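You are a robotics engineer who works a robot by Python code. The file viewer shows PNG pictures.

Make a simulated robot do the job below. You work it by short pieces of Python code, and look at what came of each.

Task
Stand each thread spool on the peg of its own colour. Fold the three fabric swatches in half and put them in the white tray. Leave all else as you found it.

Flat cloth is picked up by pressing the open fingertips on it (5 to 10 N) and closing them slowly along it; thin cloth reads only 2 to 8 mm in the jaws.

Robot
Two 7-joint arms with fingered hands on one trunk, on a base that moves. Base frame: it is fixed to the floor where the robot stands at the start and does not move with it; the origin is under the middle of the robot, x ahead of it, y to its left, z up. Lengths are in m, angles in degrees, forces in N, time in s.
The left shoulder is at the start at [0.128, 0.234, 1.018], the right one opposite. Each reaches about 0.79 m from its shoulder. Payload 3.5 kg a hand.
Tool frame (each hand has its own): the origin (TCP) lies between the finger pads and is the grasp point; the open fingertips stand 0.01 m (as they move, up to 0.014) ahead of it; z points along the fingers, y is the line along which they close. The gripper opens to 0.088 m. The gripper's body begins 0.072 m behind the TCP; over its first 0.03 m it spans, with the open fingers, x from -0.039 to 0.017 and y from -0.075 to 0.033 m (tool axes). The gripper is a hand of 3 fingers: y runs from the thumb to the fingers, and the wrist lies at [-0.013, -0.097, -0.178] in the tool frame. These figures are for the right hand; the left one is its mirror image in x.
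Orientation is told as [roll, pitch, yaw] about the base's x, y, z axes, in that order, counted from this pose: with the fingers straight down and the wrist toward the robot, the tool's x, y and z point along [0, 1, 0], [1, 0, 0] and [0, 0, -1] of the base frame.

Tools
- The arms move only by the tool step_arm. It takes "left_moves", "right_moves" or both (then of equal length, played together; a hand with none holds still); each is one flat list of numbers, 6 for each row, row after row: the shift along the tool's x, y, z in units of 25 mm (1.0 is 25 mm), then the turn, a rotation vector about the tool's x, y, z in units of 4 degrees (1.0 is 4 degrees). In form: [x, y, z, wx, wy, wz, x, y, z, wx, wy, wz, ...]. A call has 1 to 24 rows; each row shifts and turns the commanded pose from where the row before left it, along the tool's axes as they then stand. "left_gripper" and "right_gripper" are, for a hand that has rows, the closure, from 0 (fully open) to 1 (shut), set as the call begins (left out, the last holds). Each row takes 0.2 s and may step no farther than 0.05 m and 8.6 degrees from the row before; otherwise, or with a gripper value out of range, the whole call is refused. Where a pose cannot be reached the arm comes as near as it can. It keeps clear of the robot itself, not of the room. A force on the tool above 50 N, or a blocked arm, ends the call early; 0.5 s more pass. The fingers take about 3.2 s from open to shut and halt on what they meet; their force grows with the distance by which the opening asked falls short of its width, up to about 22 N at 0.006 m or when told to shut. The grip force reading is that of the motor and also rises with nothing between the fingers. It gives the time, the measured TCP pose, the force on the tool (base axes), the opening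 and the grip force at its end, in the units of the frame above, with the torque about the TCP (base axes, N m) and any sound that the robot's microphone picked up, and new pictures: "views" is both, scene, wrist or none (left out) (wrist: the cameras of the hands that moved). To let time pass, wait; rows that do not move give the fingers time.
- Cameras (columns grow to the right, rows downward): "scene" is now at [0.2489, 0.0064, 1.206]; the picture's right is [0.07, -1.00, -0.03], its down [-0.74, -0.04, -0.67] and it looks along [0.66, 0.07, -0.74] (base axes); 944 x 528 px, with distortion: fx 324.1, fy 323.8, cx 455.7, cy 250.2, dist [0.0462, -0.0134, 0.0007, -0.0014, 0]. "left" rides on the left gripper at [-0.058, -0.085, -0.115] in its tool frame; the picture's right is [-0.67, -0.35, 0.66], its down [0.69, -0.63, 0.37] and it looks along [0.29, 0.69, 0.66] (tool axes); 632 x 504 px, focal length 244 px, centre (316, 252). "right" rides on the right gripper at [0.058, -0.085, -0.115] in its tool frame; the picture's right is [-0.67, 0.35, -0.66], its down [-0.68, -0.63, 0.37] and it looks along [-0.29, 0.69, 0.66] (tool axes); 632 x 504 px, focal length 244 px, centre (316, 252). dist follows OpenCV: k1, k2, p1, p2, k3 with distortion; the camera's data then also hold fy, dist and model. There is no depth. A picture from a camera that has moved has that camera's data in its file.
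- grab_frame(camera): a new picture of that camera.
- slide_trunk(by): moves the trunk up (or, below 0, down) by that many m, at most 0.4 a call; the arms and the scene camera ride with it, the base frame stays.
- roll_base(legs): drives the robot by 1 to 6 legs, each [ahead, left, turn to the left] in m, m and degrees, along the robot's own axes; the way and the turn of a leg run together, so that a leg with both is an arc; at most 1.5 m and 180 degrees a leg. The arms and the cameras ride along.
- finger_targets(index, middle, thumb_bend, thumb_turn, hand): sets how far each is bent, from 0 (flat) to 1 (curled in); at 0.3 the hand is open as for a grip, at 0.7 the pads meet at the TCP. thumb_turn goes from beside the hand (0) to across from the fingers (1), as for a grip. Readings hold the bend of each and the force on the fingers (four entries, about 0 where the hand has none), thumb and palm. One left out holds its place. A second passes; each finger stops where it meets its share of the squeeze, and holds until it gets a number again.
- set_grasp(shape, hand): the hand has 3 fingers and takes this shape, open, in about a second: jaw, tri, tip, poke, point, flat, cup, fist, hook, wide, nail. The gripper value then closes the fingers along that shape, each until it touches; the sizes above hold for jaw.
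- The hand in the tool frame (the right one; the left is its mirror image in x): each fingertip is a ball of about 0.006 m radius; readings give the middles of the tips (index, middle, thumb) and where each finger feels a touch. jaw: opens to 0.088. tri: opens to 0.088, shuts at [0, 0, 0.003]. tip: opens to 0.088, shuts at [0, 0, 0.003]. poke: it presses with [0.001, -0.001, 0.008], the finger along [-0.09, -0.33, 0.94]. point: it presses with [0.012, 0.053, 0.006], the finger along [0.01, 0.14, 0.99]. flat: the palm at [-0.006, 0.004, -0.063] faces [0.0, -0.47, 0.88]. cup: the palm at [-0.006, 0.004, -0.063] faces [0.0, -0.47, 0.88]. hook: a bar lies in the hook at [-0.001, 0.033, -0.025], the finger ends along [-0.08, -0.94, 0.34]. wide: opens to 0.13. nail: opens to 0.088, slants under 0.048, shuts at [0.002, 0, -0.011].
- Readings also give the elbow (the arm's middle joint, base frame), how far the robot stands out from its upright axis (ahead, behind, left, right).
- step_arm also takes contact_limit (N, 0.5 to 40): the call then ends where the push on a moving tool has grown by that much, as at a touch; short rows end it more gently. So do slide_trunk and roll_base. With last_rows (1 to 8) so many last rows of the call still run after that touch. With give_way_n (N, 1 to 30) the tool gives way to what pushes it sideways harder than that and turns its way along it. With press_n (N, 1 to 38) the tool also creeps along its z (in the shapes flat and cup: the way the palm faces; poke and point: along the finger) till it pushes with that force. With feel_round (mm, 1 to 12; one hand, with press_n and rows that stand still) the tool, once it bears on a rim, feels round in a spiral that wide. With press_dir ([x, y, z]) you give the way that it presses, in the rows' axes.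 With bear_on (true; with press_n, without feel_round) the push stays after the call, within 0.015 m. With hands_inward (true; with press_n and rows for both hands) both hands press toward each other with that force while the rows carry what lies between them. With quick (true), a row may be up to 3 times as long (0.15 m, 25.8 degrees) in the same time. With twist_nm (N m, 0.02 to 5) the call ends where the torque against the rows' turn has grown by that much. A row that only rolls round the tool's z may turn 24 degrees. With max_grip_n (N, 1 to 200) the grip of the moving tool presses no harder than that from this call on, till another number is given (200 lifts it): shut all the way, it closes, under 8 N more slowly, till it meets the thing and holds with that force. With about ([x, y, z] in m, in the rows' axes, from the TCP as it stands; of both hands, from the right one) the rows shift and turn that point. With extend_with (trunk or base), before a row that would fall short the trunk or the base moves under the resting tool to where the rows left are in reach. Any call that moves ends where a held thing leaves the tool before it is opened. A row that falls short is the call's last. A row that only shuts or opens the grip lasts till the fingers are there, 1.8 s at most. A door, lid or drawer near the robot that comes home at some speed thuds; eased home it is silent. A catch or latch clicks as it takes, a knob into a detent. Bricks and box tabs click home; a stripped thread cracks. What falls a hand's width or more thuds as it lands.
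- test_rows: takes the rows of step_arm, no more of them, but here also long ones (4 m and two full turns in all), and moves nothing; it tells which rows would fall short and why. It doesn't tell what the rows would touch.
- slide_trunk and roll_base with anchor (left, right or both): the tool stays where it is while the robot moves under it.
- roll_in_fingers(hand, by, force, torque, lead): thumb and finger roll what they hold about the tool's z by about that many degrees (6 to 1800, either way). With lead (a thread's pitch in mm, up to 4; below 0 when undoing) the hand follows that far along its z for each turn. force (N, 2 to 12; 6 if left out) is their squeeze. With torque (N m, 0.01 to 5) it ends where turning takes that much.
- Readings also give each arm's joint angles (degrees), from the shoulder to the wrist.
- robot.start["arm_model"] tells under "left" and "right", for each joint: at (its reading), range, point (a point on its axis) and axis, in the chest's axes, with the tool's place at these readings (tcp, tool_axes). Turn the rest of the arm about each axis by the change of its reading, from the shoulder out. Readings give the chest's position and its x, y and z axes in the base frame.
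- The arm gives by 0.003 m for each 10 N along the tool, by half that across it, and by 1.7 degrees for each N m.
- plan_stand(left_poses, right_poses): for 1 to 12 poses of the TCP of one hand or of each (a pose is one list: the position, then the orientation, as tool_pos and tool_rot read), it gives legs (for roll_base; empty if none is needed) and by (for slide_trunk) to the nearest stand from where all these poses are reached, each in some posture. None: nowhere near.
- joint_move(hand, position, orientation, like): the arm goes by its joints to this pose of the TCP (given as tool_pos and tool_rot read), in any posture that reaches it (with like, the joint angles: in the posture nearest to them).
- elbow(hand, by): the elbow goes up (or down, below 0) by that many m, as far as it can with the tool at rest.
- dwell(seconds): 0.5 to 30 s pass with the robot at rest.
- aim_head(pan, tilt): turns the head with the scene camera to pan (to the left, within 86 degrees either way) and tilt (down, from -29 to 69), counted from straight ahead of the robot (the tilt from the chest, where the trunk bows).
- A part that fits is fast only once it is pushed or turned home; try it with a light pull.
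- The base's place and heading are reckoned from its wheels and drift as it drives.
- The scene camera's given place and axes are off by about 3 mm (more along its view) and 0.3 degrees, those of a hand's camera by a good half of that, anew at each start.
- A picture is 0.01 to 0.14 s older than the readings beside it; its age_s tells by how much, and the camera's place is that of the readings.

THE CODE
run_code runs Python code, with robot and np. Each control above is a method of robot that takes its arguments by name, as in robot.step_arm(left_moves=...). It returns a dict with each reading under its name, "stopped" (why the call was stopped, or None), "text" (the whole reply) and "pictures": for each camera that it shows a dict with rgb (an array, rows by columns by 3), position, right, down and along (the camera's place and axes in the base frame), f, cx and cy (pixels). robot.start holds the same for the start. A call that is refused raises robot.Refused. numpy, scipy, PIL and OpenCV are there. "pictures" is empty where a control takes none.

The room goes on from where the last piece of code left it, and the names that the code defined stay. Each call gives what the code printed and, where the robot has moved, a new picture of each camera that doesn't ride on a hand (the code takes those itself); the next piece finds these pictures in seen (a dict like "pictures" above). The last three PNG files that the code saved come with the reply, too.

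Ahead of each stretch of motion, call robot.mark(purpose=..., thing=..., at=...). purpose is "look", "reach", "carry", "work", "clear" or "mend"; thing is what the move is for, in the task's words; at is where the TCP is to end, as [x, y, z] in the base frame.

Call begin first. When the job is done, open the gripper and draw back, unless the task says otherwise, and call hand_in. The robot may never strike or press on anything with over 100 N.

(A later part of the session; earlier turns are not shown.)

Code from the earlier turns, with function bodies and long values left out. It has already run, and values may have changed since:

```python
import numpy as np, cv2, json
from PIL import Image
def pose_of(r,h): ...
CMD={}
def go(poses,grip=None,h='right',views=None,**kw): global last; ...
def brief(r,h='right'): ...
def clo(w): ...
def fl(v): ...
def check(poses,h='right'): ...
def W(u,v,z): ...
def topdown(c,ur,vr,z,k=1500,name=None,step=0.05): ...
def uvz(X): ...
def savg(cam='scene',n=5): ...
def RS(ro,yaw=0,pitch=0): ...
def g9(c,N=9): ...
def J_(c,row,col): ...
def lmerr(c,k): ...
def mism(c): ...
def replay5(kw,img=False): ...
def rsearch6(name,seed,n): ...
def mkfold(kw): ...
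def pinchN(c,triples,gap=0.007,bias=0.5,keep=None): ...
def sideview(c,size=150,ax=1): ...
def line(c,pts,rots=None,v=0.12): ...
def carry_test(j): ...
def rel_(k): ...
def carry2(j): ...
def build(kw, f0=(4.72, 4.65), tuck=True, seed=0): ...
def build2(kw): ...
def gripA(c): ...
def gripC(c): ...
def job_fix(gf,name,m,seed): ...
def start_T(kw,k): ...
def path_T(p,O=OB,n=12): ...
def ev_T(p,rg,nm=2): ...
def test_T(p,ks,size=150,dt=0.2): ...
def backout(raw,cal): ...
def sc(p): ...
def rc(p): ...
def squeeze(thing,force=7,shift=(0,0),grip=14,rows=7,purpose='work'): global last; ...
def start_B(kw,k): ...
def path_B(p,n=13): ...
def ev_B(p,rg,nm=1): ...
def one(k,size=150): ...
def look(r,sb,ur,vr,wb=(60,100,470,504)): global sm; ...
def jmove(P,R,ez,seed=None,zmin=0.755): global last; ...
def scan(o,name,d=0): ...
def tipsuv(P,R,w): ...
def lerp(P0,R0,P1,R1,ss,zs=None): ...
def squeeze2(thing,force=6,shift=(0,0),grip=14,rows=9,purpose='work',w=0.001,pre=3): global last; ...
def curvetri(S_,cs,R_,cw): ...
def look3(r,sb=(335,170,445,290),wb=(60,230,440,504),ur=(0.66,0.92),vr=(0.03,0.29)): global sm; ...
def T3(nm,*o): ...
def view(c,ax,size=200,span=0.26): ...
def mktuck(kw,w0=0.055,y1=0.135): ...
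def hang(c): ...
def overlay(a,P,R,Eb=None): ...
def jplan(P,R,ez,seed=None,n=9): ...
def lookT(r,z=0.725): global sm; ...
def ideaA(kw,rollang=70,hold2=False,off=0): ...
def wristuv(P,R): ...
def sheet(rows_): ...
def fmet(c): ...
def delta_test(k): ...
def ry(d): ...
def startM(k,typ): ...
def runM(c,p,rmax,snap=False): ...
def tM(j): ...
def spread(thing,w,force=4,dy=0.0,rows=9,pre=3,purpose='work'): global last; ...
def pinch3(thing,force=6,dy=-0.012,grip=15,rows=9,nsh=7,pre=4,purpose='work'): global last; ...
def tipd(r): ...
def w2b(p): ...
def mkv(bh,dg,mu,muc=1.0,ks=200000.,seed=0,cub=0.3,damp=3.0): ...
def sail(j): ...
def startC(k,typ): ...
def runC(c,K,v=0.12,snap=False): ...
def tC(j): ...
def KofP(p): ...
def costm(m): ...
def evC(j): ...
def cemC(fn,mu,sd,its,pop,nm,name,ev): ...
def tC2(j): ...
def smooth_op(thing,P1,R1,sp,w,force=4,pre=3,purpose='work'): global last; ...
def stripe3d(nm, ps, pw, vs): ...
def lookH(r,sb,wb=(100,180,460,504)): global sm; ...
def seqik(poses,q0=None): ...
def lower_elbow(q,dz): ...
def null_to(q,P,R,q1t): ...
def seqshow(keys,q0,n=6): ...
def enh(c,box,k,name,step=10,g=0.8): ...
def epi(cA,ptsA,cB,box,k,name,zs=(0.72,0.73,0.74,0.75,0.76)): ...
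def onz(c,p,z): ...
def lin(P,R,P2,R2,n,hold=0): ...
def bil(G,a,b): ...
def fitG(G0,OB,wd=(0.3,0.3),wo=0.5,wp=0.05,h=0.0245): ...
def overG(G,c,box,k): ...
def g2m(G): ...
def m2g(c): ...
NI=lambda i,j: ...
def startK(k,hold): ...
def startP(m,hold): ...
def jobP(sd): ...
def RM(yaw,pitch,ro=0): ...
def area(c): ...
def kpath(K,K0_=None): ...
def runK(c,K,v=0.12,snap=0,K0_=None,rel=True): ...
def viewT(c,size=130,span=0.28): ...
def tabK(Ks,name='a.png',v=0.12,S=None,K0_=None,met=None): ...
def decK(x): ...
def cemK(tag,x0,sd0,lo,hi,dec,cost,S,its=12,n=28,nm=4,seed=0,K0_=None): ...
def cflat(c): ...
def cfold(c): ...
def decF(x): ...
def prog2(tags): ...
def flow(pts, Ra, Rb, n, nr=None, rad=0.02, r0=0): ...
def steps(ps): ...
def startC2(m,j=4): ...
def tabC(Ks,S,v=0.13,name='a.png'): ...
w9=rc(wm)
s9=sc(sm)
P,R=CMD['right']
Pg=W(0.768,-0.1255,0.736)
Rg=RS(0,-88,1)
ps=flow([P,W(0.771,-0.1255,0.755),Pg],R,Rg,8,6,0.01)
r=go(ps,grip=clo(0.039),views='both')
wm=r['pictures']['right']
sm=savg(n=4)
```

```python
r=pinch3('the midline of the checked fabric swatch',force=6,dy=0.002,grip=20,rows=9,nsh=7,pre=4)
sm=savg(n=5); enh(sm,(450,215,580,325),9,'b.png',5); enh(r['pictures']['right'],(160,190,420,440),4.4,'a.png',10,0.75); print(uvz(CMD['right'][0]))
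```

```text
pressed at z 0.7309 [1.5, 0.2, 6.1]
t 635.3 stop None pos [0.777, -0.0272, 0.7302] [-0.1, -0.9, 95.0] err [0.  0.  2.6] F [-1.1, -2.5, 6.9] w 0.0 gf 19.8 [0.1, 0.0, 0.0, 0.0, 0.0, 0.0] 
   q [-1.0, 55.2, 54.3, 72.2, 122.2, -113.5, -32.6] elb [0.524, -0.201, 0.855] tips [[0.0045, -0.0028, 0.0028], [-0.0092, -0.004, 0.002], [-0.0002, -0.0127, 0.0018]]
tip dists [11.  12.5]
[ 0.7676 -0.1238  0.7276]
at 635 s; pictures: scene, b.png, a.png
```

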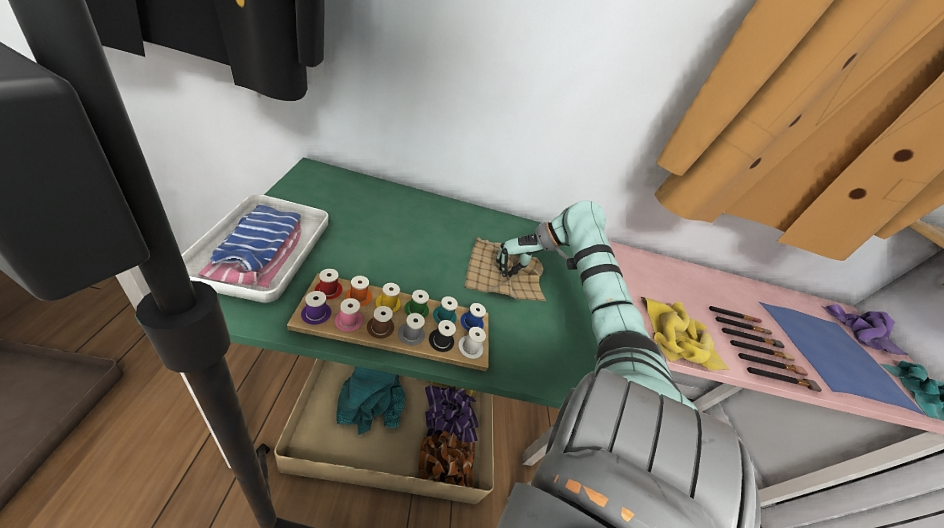

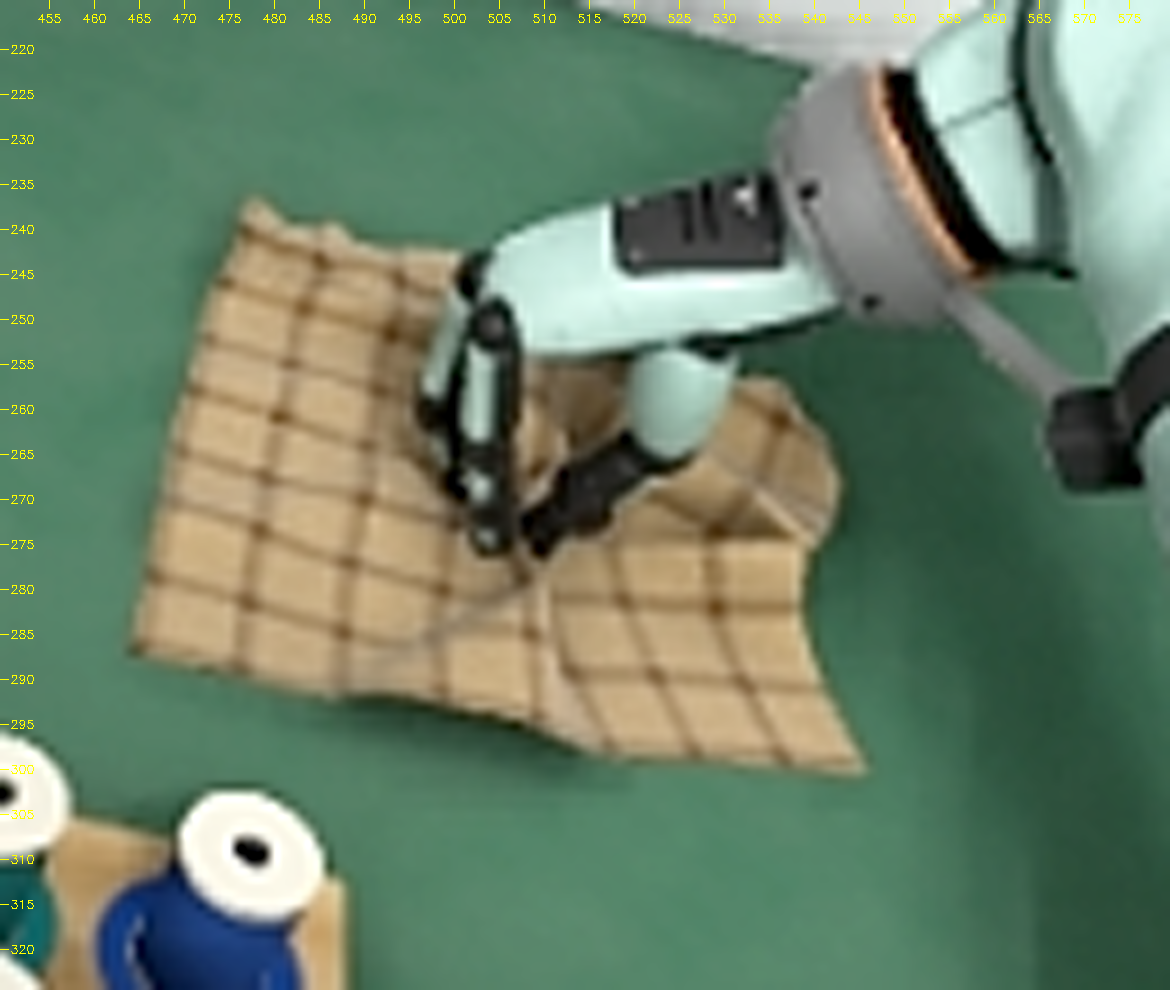

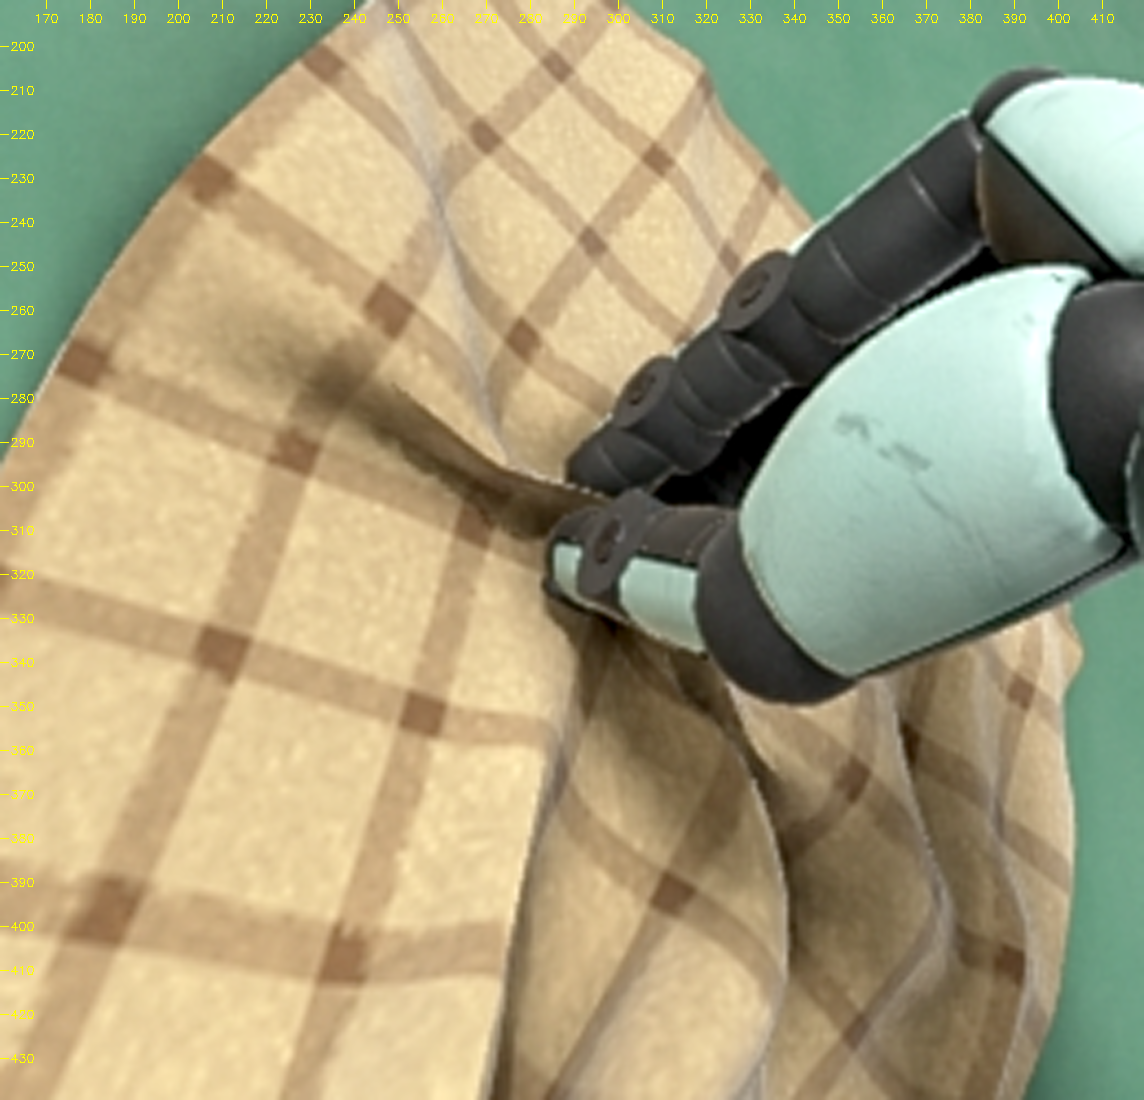

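```python
P,R=CMD['right']
Pg=W(0.7675,-0.1205,0.7345); Rg=RS(0,-88,-4)
print(tipsuv(Pg,Rg,0.024))
robot.mark(purpose='mend',thing='centre the pinch on the midline of the checked fabric swatch',at=fl(Pg))
r=go(lin(P,R,Pg,Rg,3,3),grip=clo(0.024),views='both'); brief(r)
wm=r['pictures']['right']; enh(wm,(160,190,420,440),4.4,'a.png',10,0.75)
sm=savg(n=4); enh(sm,(470,235,555,305),13,'b.png',5)
Pm,Rm=pose_of(r,'right'); TP=[uvz(Pm+Rm@np.array(t)) for t in r['right_fingertips']]; print(np.round(TP,4))
im=topdown(rc(wm),(0.68,0.86),(-0.22,-0.03),0.722,5000,None,step=0.025)
for t_ in TP: cv2.circle(im,(int((-0.03-t_[1])*5000),int((0.86-t_[0])*5000)),8,(255,0,0),2)
Image.fromarray(im).save('c.png')
```

```text
[array([ 0.7631, -0.1031,  0.7303]), array([ 0.7771, -0.1031,  0.7303]), array([ 0.7669, -0.1386,  0.7338])]
t 636.6 stop None pos [0.7771, -0.0231, 0.735] [0.0, 3.8, 95.0] err [0.6 0.9 0.5] F [-0.3, -1.0, -1.7] w 0.0269 gf 0.1 [0.1, 0.1, 0.1, 0.1, 0.0, 0.1] 
   q [-1.8, 57.2, 51.9, 74.8, 120.4, -113.3, -28.9] elb [0.529, -0.202, 0.864] tips [[0.0053, 0.0184, 0.0032], [-0.0096, 0.0183, 0.0027], [0.0001, -0.0186, 0.0025]]
[[ 0.7636 -0.1014  0.7306]
 [ 0.7784 -0.102   0.7311]
 [ 0.7674 -0.1384  0.7337]]
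at 637 s; pictures: scene, a.png, b.png, c.png
```

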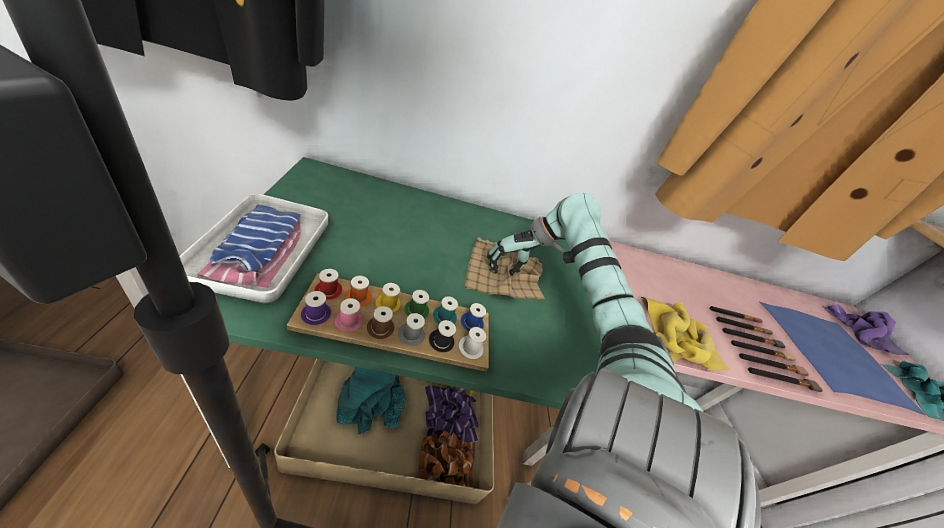

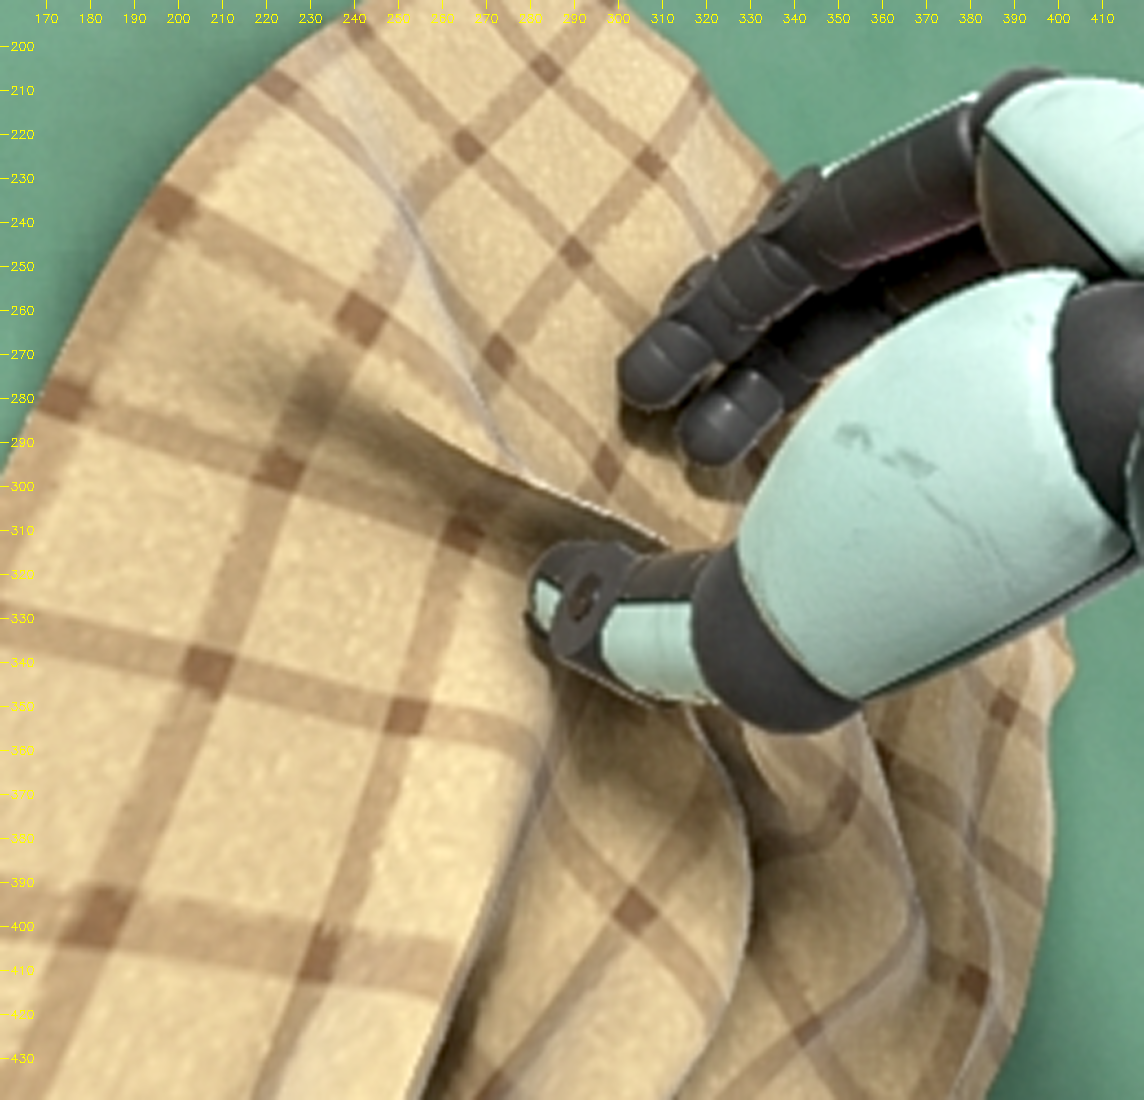

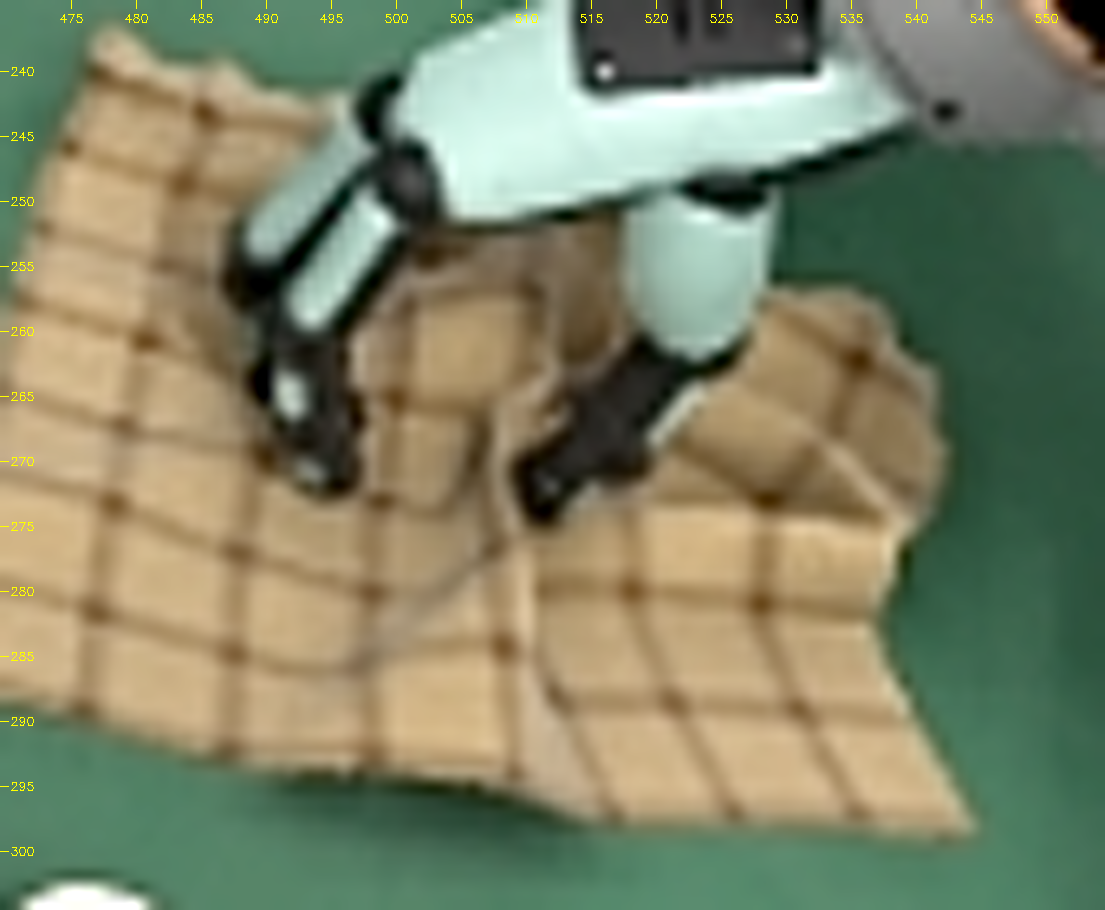

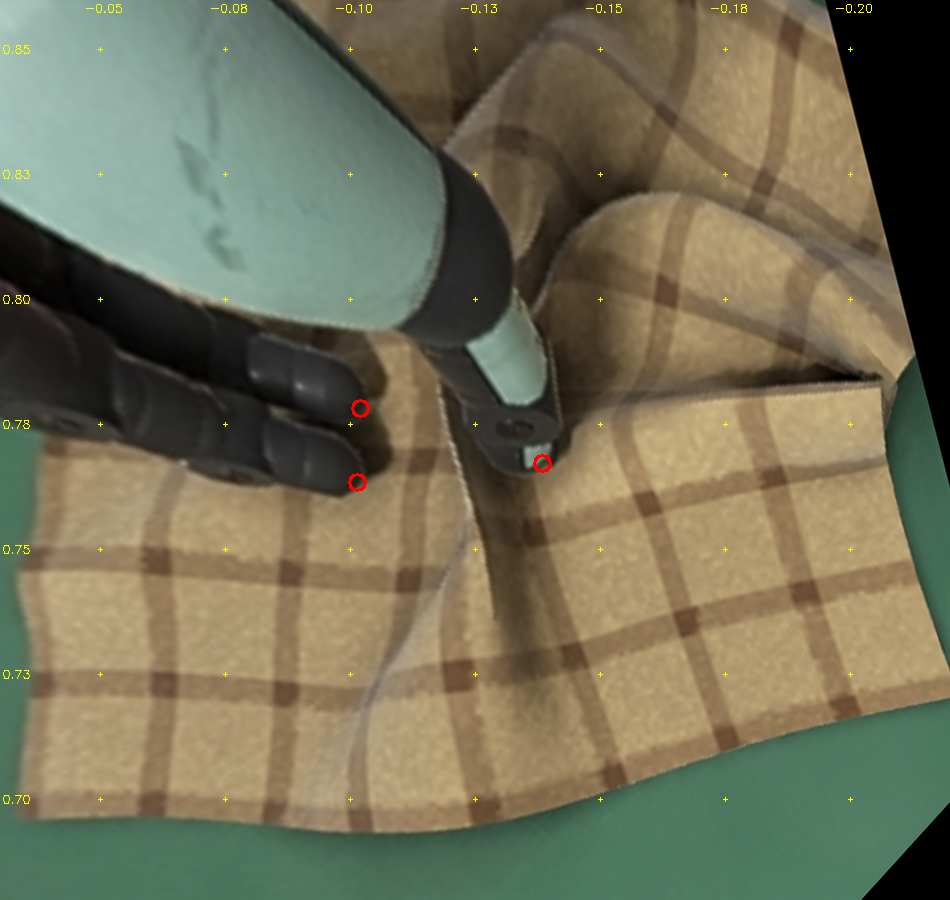

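```python
r=pinch3('the midline of the checked fabric swatch',force=5,dy=-0.005,grip=20,rows=7,nsh=5,pre=3)
sm=savg(n=5); enh(sm,(450,215,580,325),9,'b.png',5); enh(r['pictures']['right'],(160,190,420,440),4.4,'a.png',10,0.75); print(uvz(CMD['right'][0]))
wm=r['pictures']['right']
Pm,Rm=pose_of(r,'right'); TP=[uvz(Pm+Rm@np.array(t)) for t in r['right_fingertips']]; print(np.round(TP,4))
im=topdown(rc(wm),(0.68,0.86),(-0.22,-0.03),0.722,5000,None,step=0.025)
for t_ in TP: cv2.circle(im,(int((-0.03-t_[1])*5000),int((0.86-t_[0])*5000)),8,(255,0,0),2)
Image.fromarray(im).save('c.png')
```

```text
pressed at z 0.7301 [-1.5, 3.3, 3.8]
t 639.7 stop None pos [0.7784, -0.0273, 0.7297] [0.0, 3.6, 94.9] err [0.  0.  2.1] F [2.1, 1.0, 6.4] w 0.0034 gf 19.7 [0.2, 0.0, 0.1, 0.0, 0.1, 0.0] 
   q [-1.7, 56.8, 52.0, 73.6, 120.0, -113.1, -30.3] elb [0.528, -0.202, 0.862] tips [[0.009, 0.0044, 0.0018], [-0.0089, 0.0046, 0.0019], [0.0013, -0.003, -0.0006]]
tip dists [10.9 13. ]
[ 0.7689 -0.124   0.7276]
[[ 0.7601 -0.1194  0.7276]
 [ 0.778  -0.1199  0.7275]
 [ 0.7675 -0.1269  0.7305]]
at 640 s; pictures: scene, b.png, a.png, c.png
```

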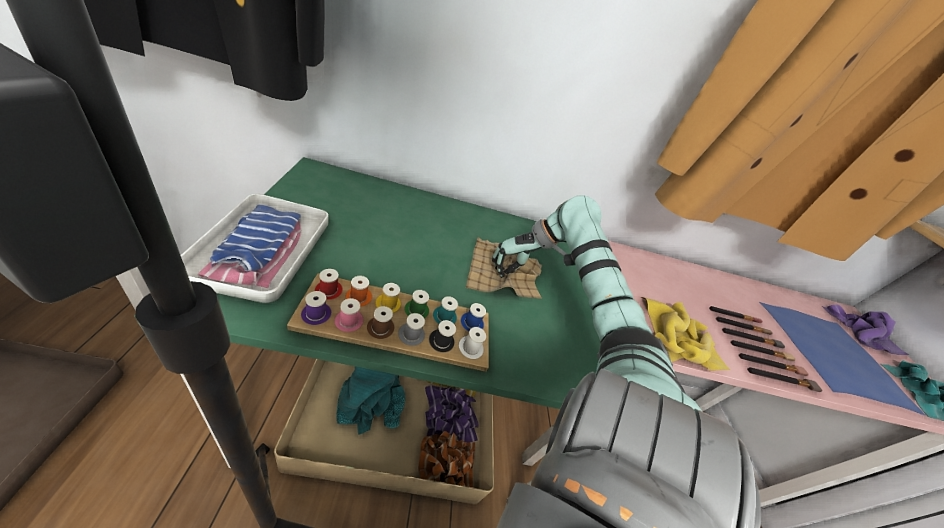

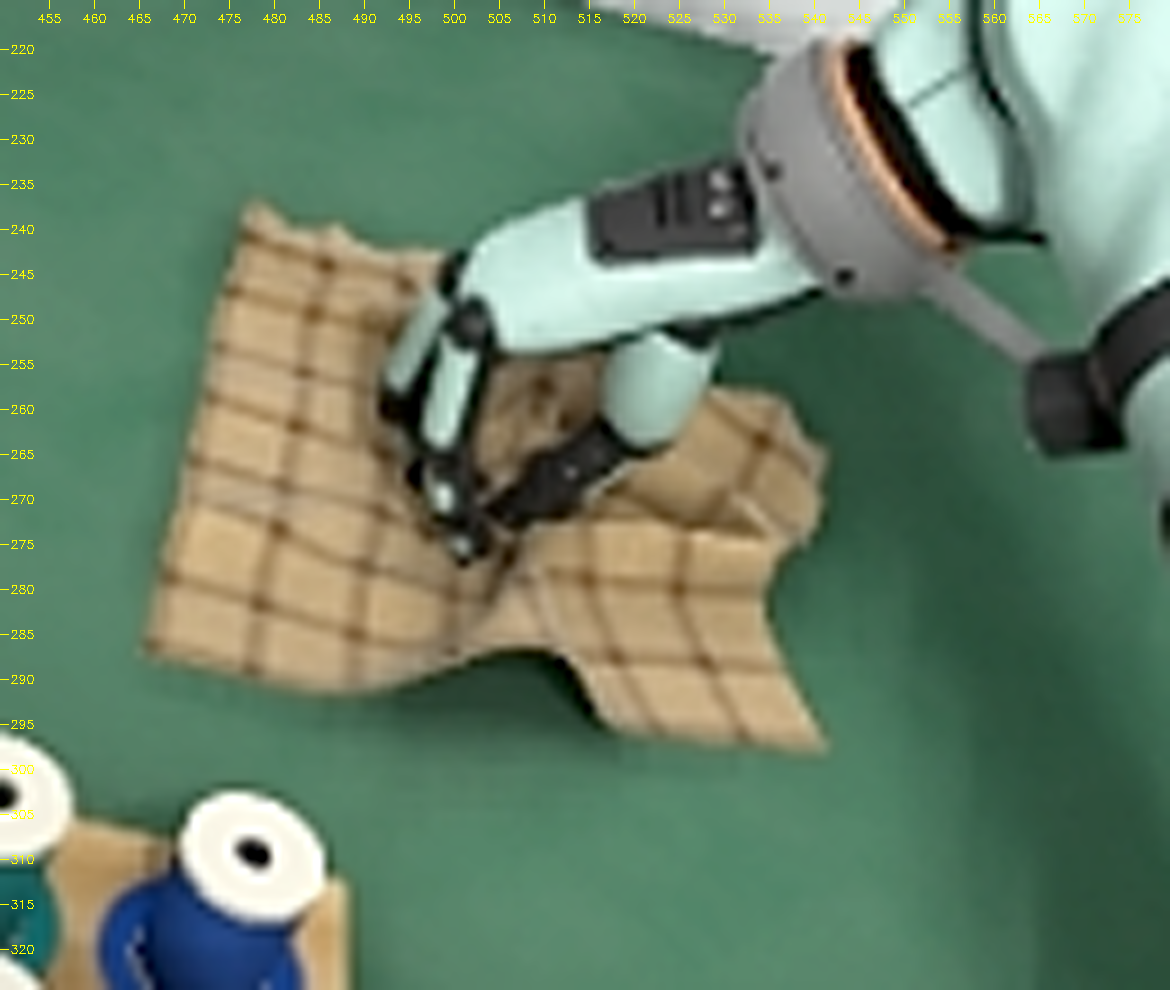

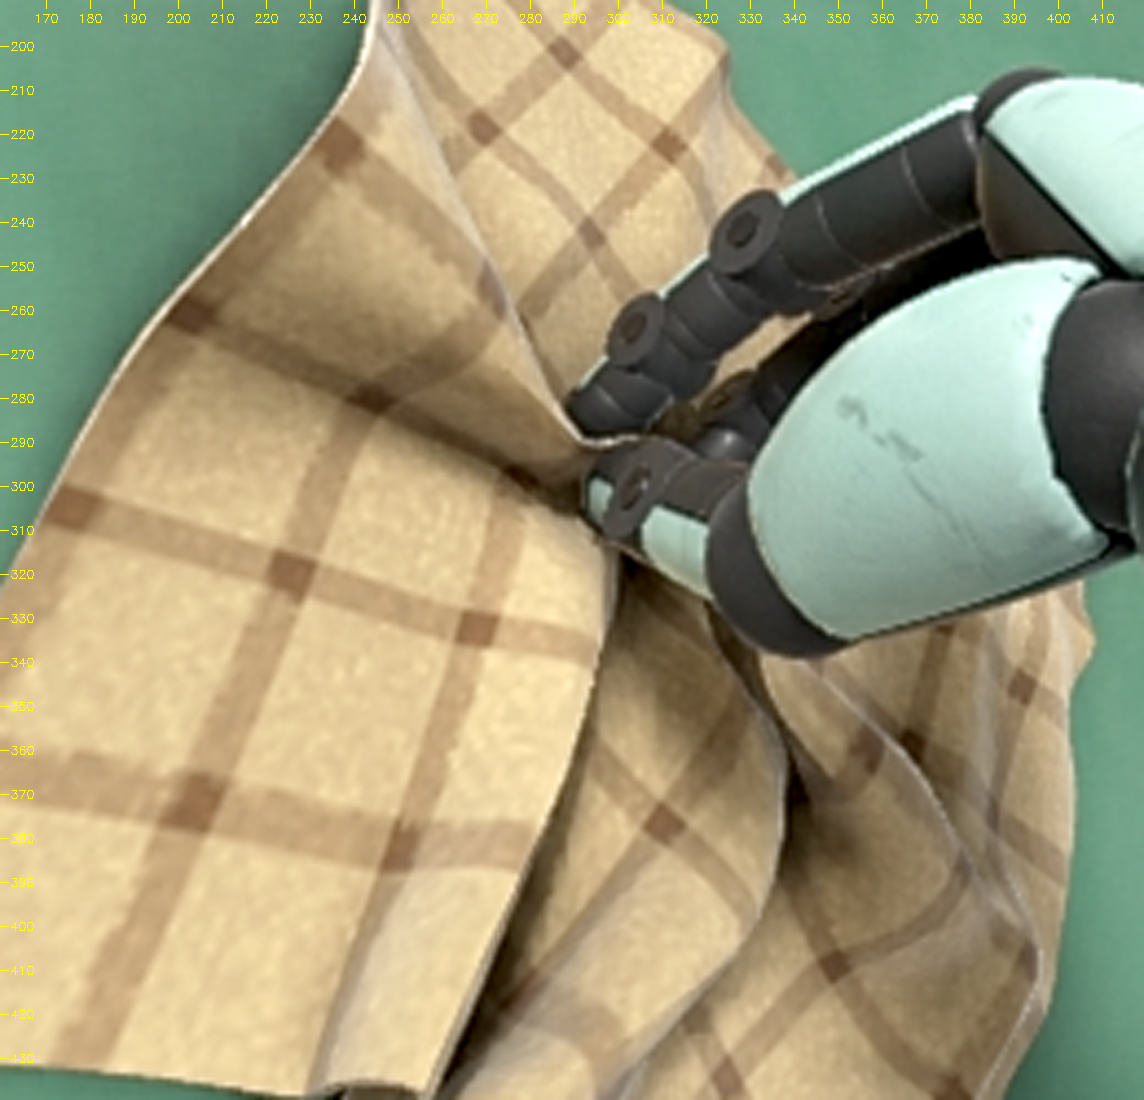

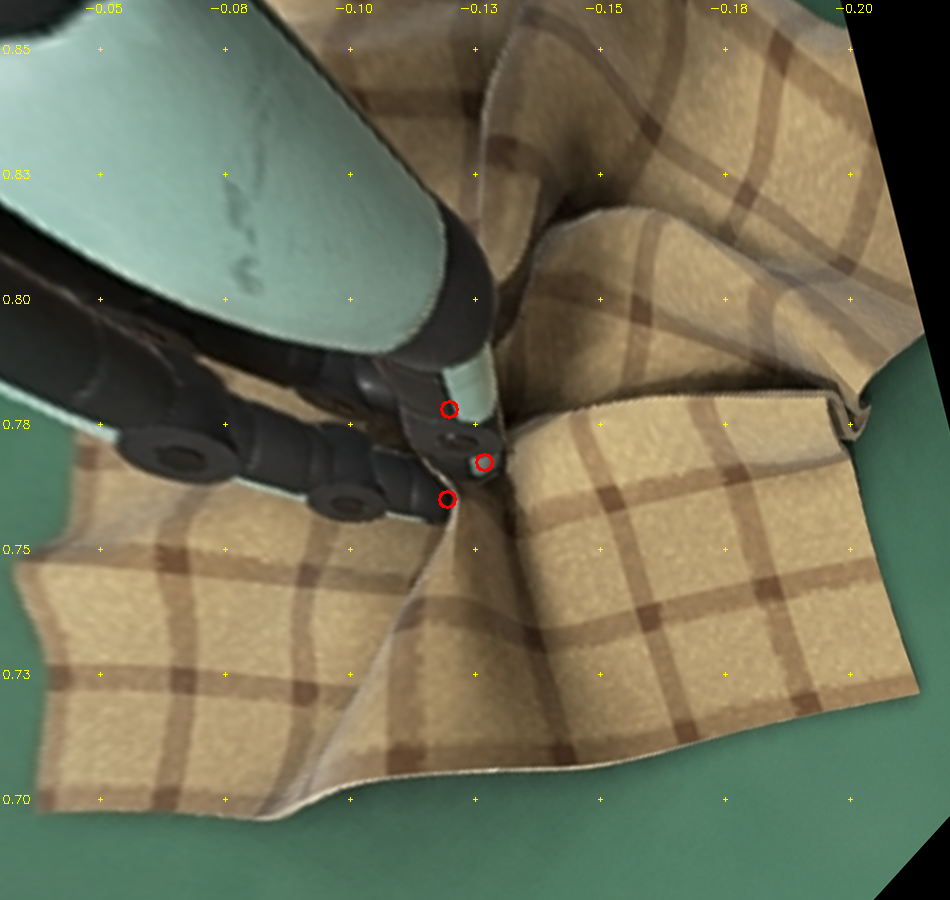

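```python
r_c10=r
P,R=CMD['right']; p=uvz(P)
Pg=W(0.770,p[1]+0.025,0.788); Rg=RS(0,-88,-12)
ps=flow([P,W(0.769,p[1]+0.001,0.772),Pg],R,Rg,6,6,0.02); print(steps(ps),check(ps)[:2])
robot.mark(purpose='work',thing='fold the checked fabric swatch in half',at=fl(W(0.778,p[1]+0.245,0.745)))
r=go(ps,views='both'); brief(r); tipd(r)
sm=savg(n=5); enh(sm,(450,215,580,325),9,'b.png',5); enh(r['pictures']['right'],(120,190,440,504),3.5,'a.png',10,0.75)
```

```text
(np.float64(0.016), np.float64(1.6)) (np.float64(40.18693830973194), np.float64(5.971670995823585e-08))
t 641.5 stop None pos [0.7756, -0.0039, 0.7873] [-0.1, 11.9, 94.9] err [-0.7 -1.6 -0.7] F [0.1, -1.8, -1.8] w 0.0 gf 20.2 [0.1, 0.1, 0.1, 0.0, 0.0, 0.0] 
   q [-4.9, 67.3, 47.9, 79.4, 123.7, -114.3, -17.5] elb [0.551, -0.204, 0.911] tips [[0.007, 0.0046, 0.0028], [-0.0103, 0.004, 0.0026], [0.0002, -0.0019, -0.0002]]
tip dists [ 9.9 12.4]
at 642 s; pictures: scene, b.png, a.png
```

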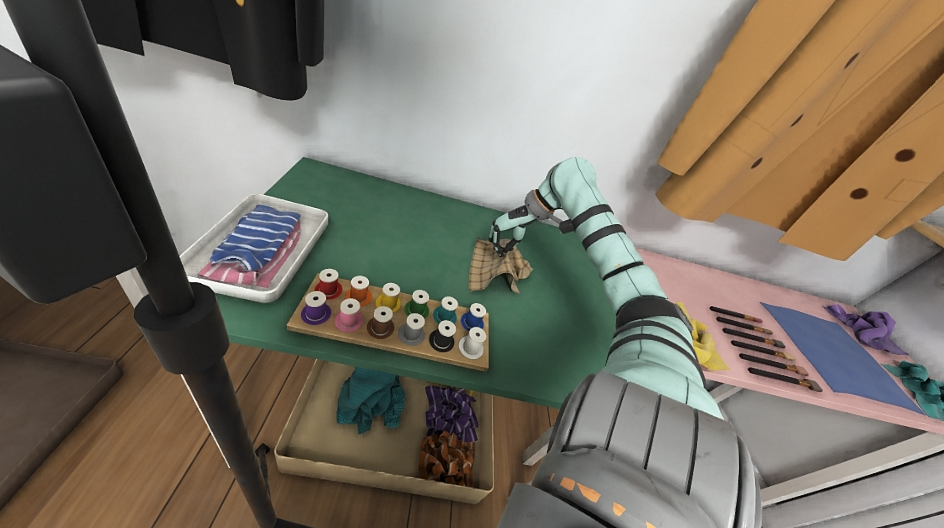

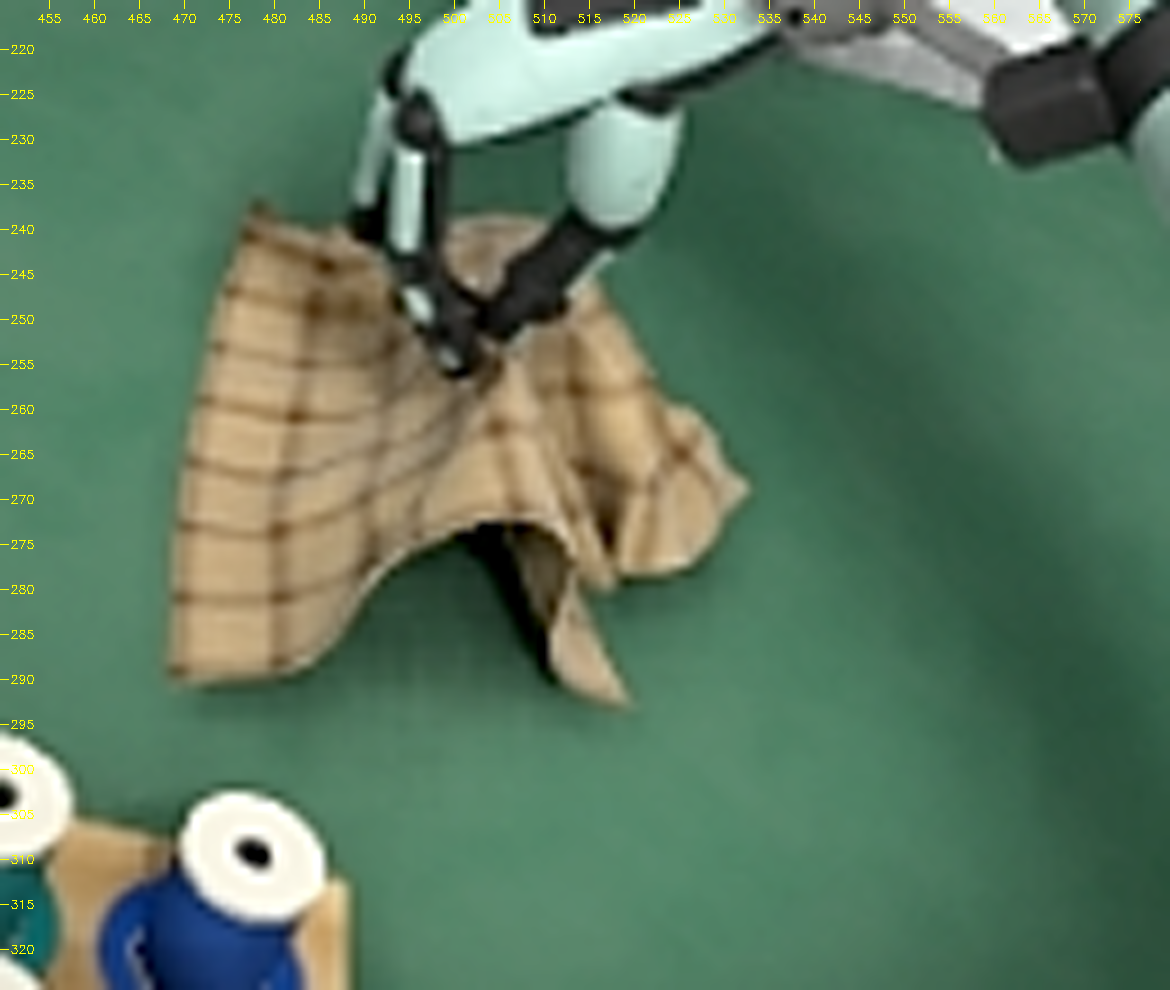

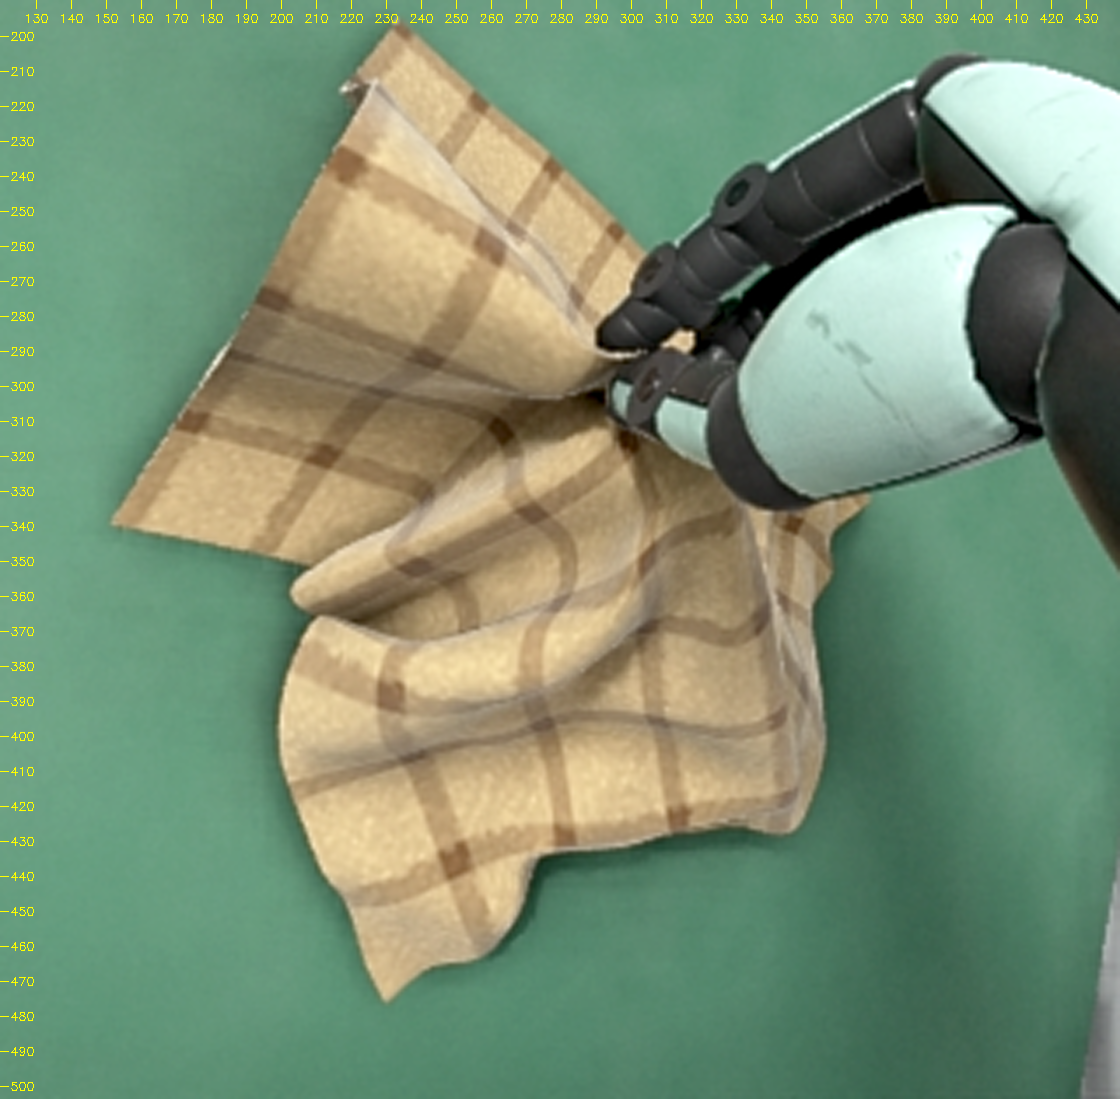

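```python
wm=savg('right',n=5); wA=rc(wm); sm=savg(n=8); sA=sc(sm); r_c11=r
enh(wm,(140,185,385,485),4.0,'a.png',10,0.8); enh(sm,(460,230,540,300),15,'b.png',5,0.9)
Pm,Rm=pose_of(r,'right'); print(np.round([uvz(Pm+Rm@np.array(t)) for t in r['right_fingertips']],4))
```

```text
[[ 0.7622 -0.0963  0.7836]
 [ 0.7795 -0.0975  0.7839]
 [ 0.7688 -0.1023  0.7879]]
at 642 s; pictures: a.png, b.png
```

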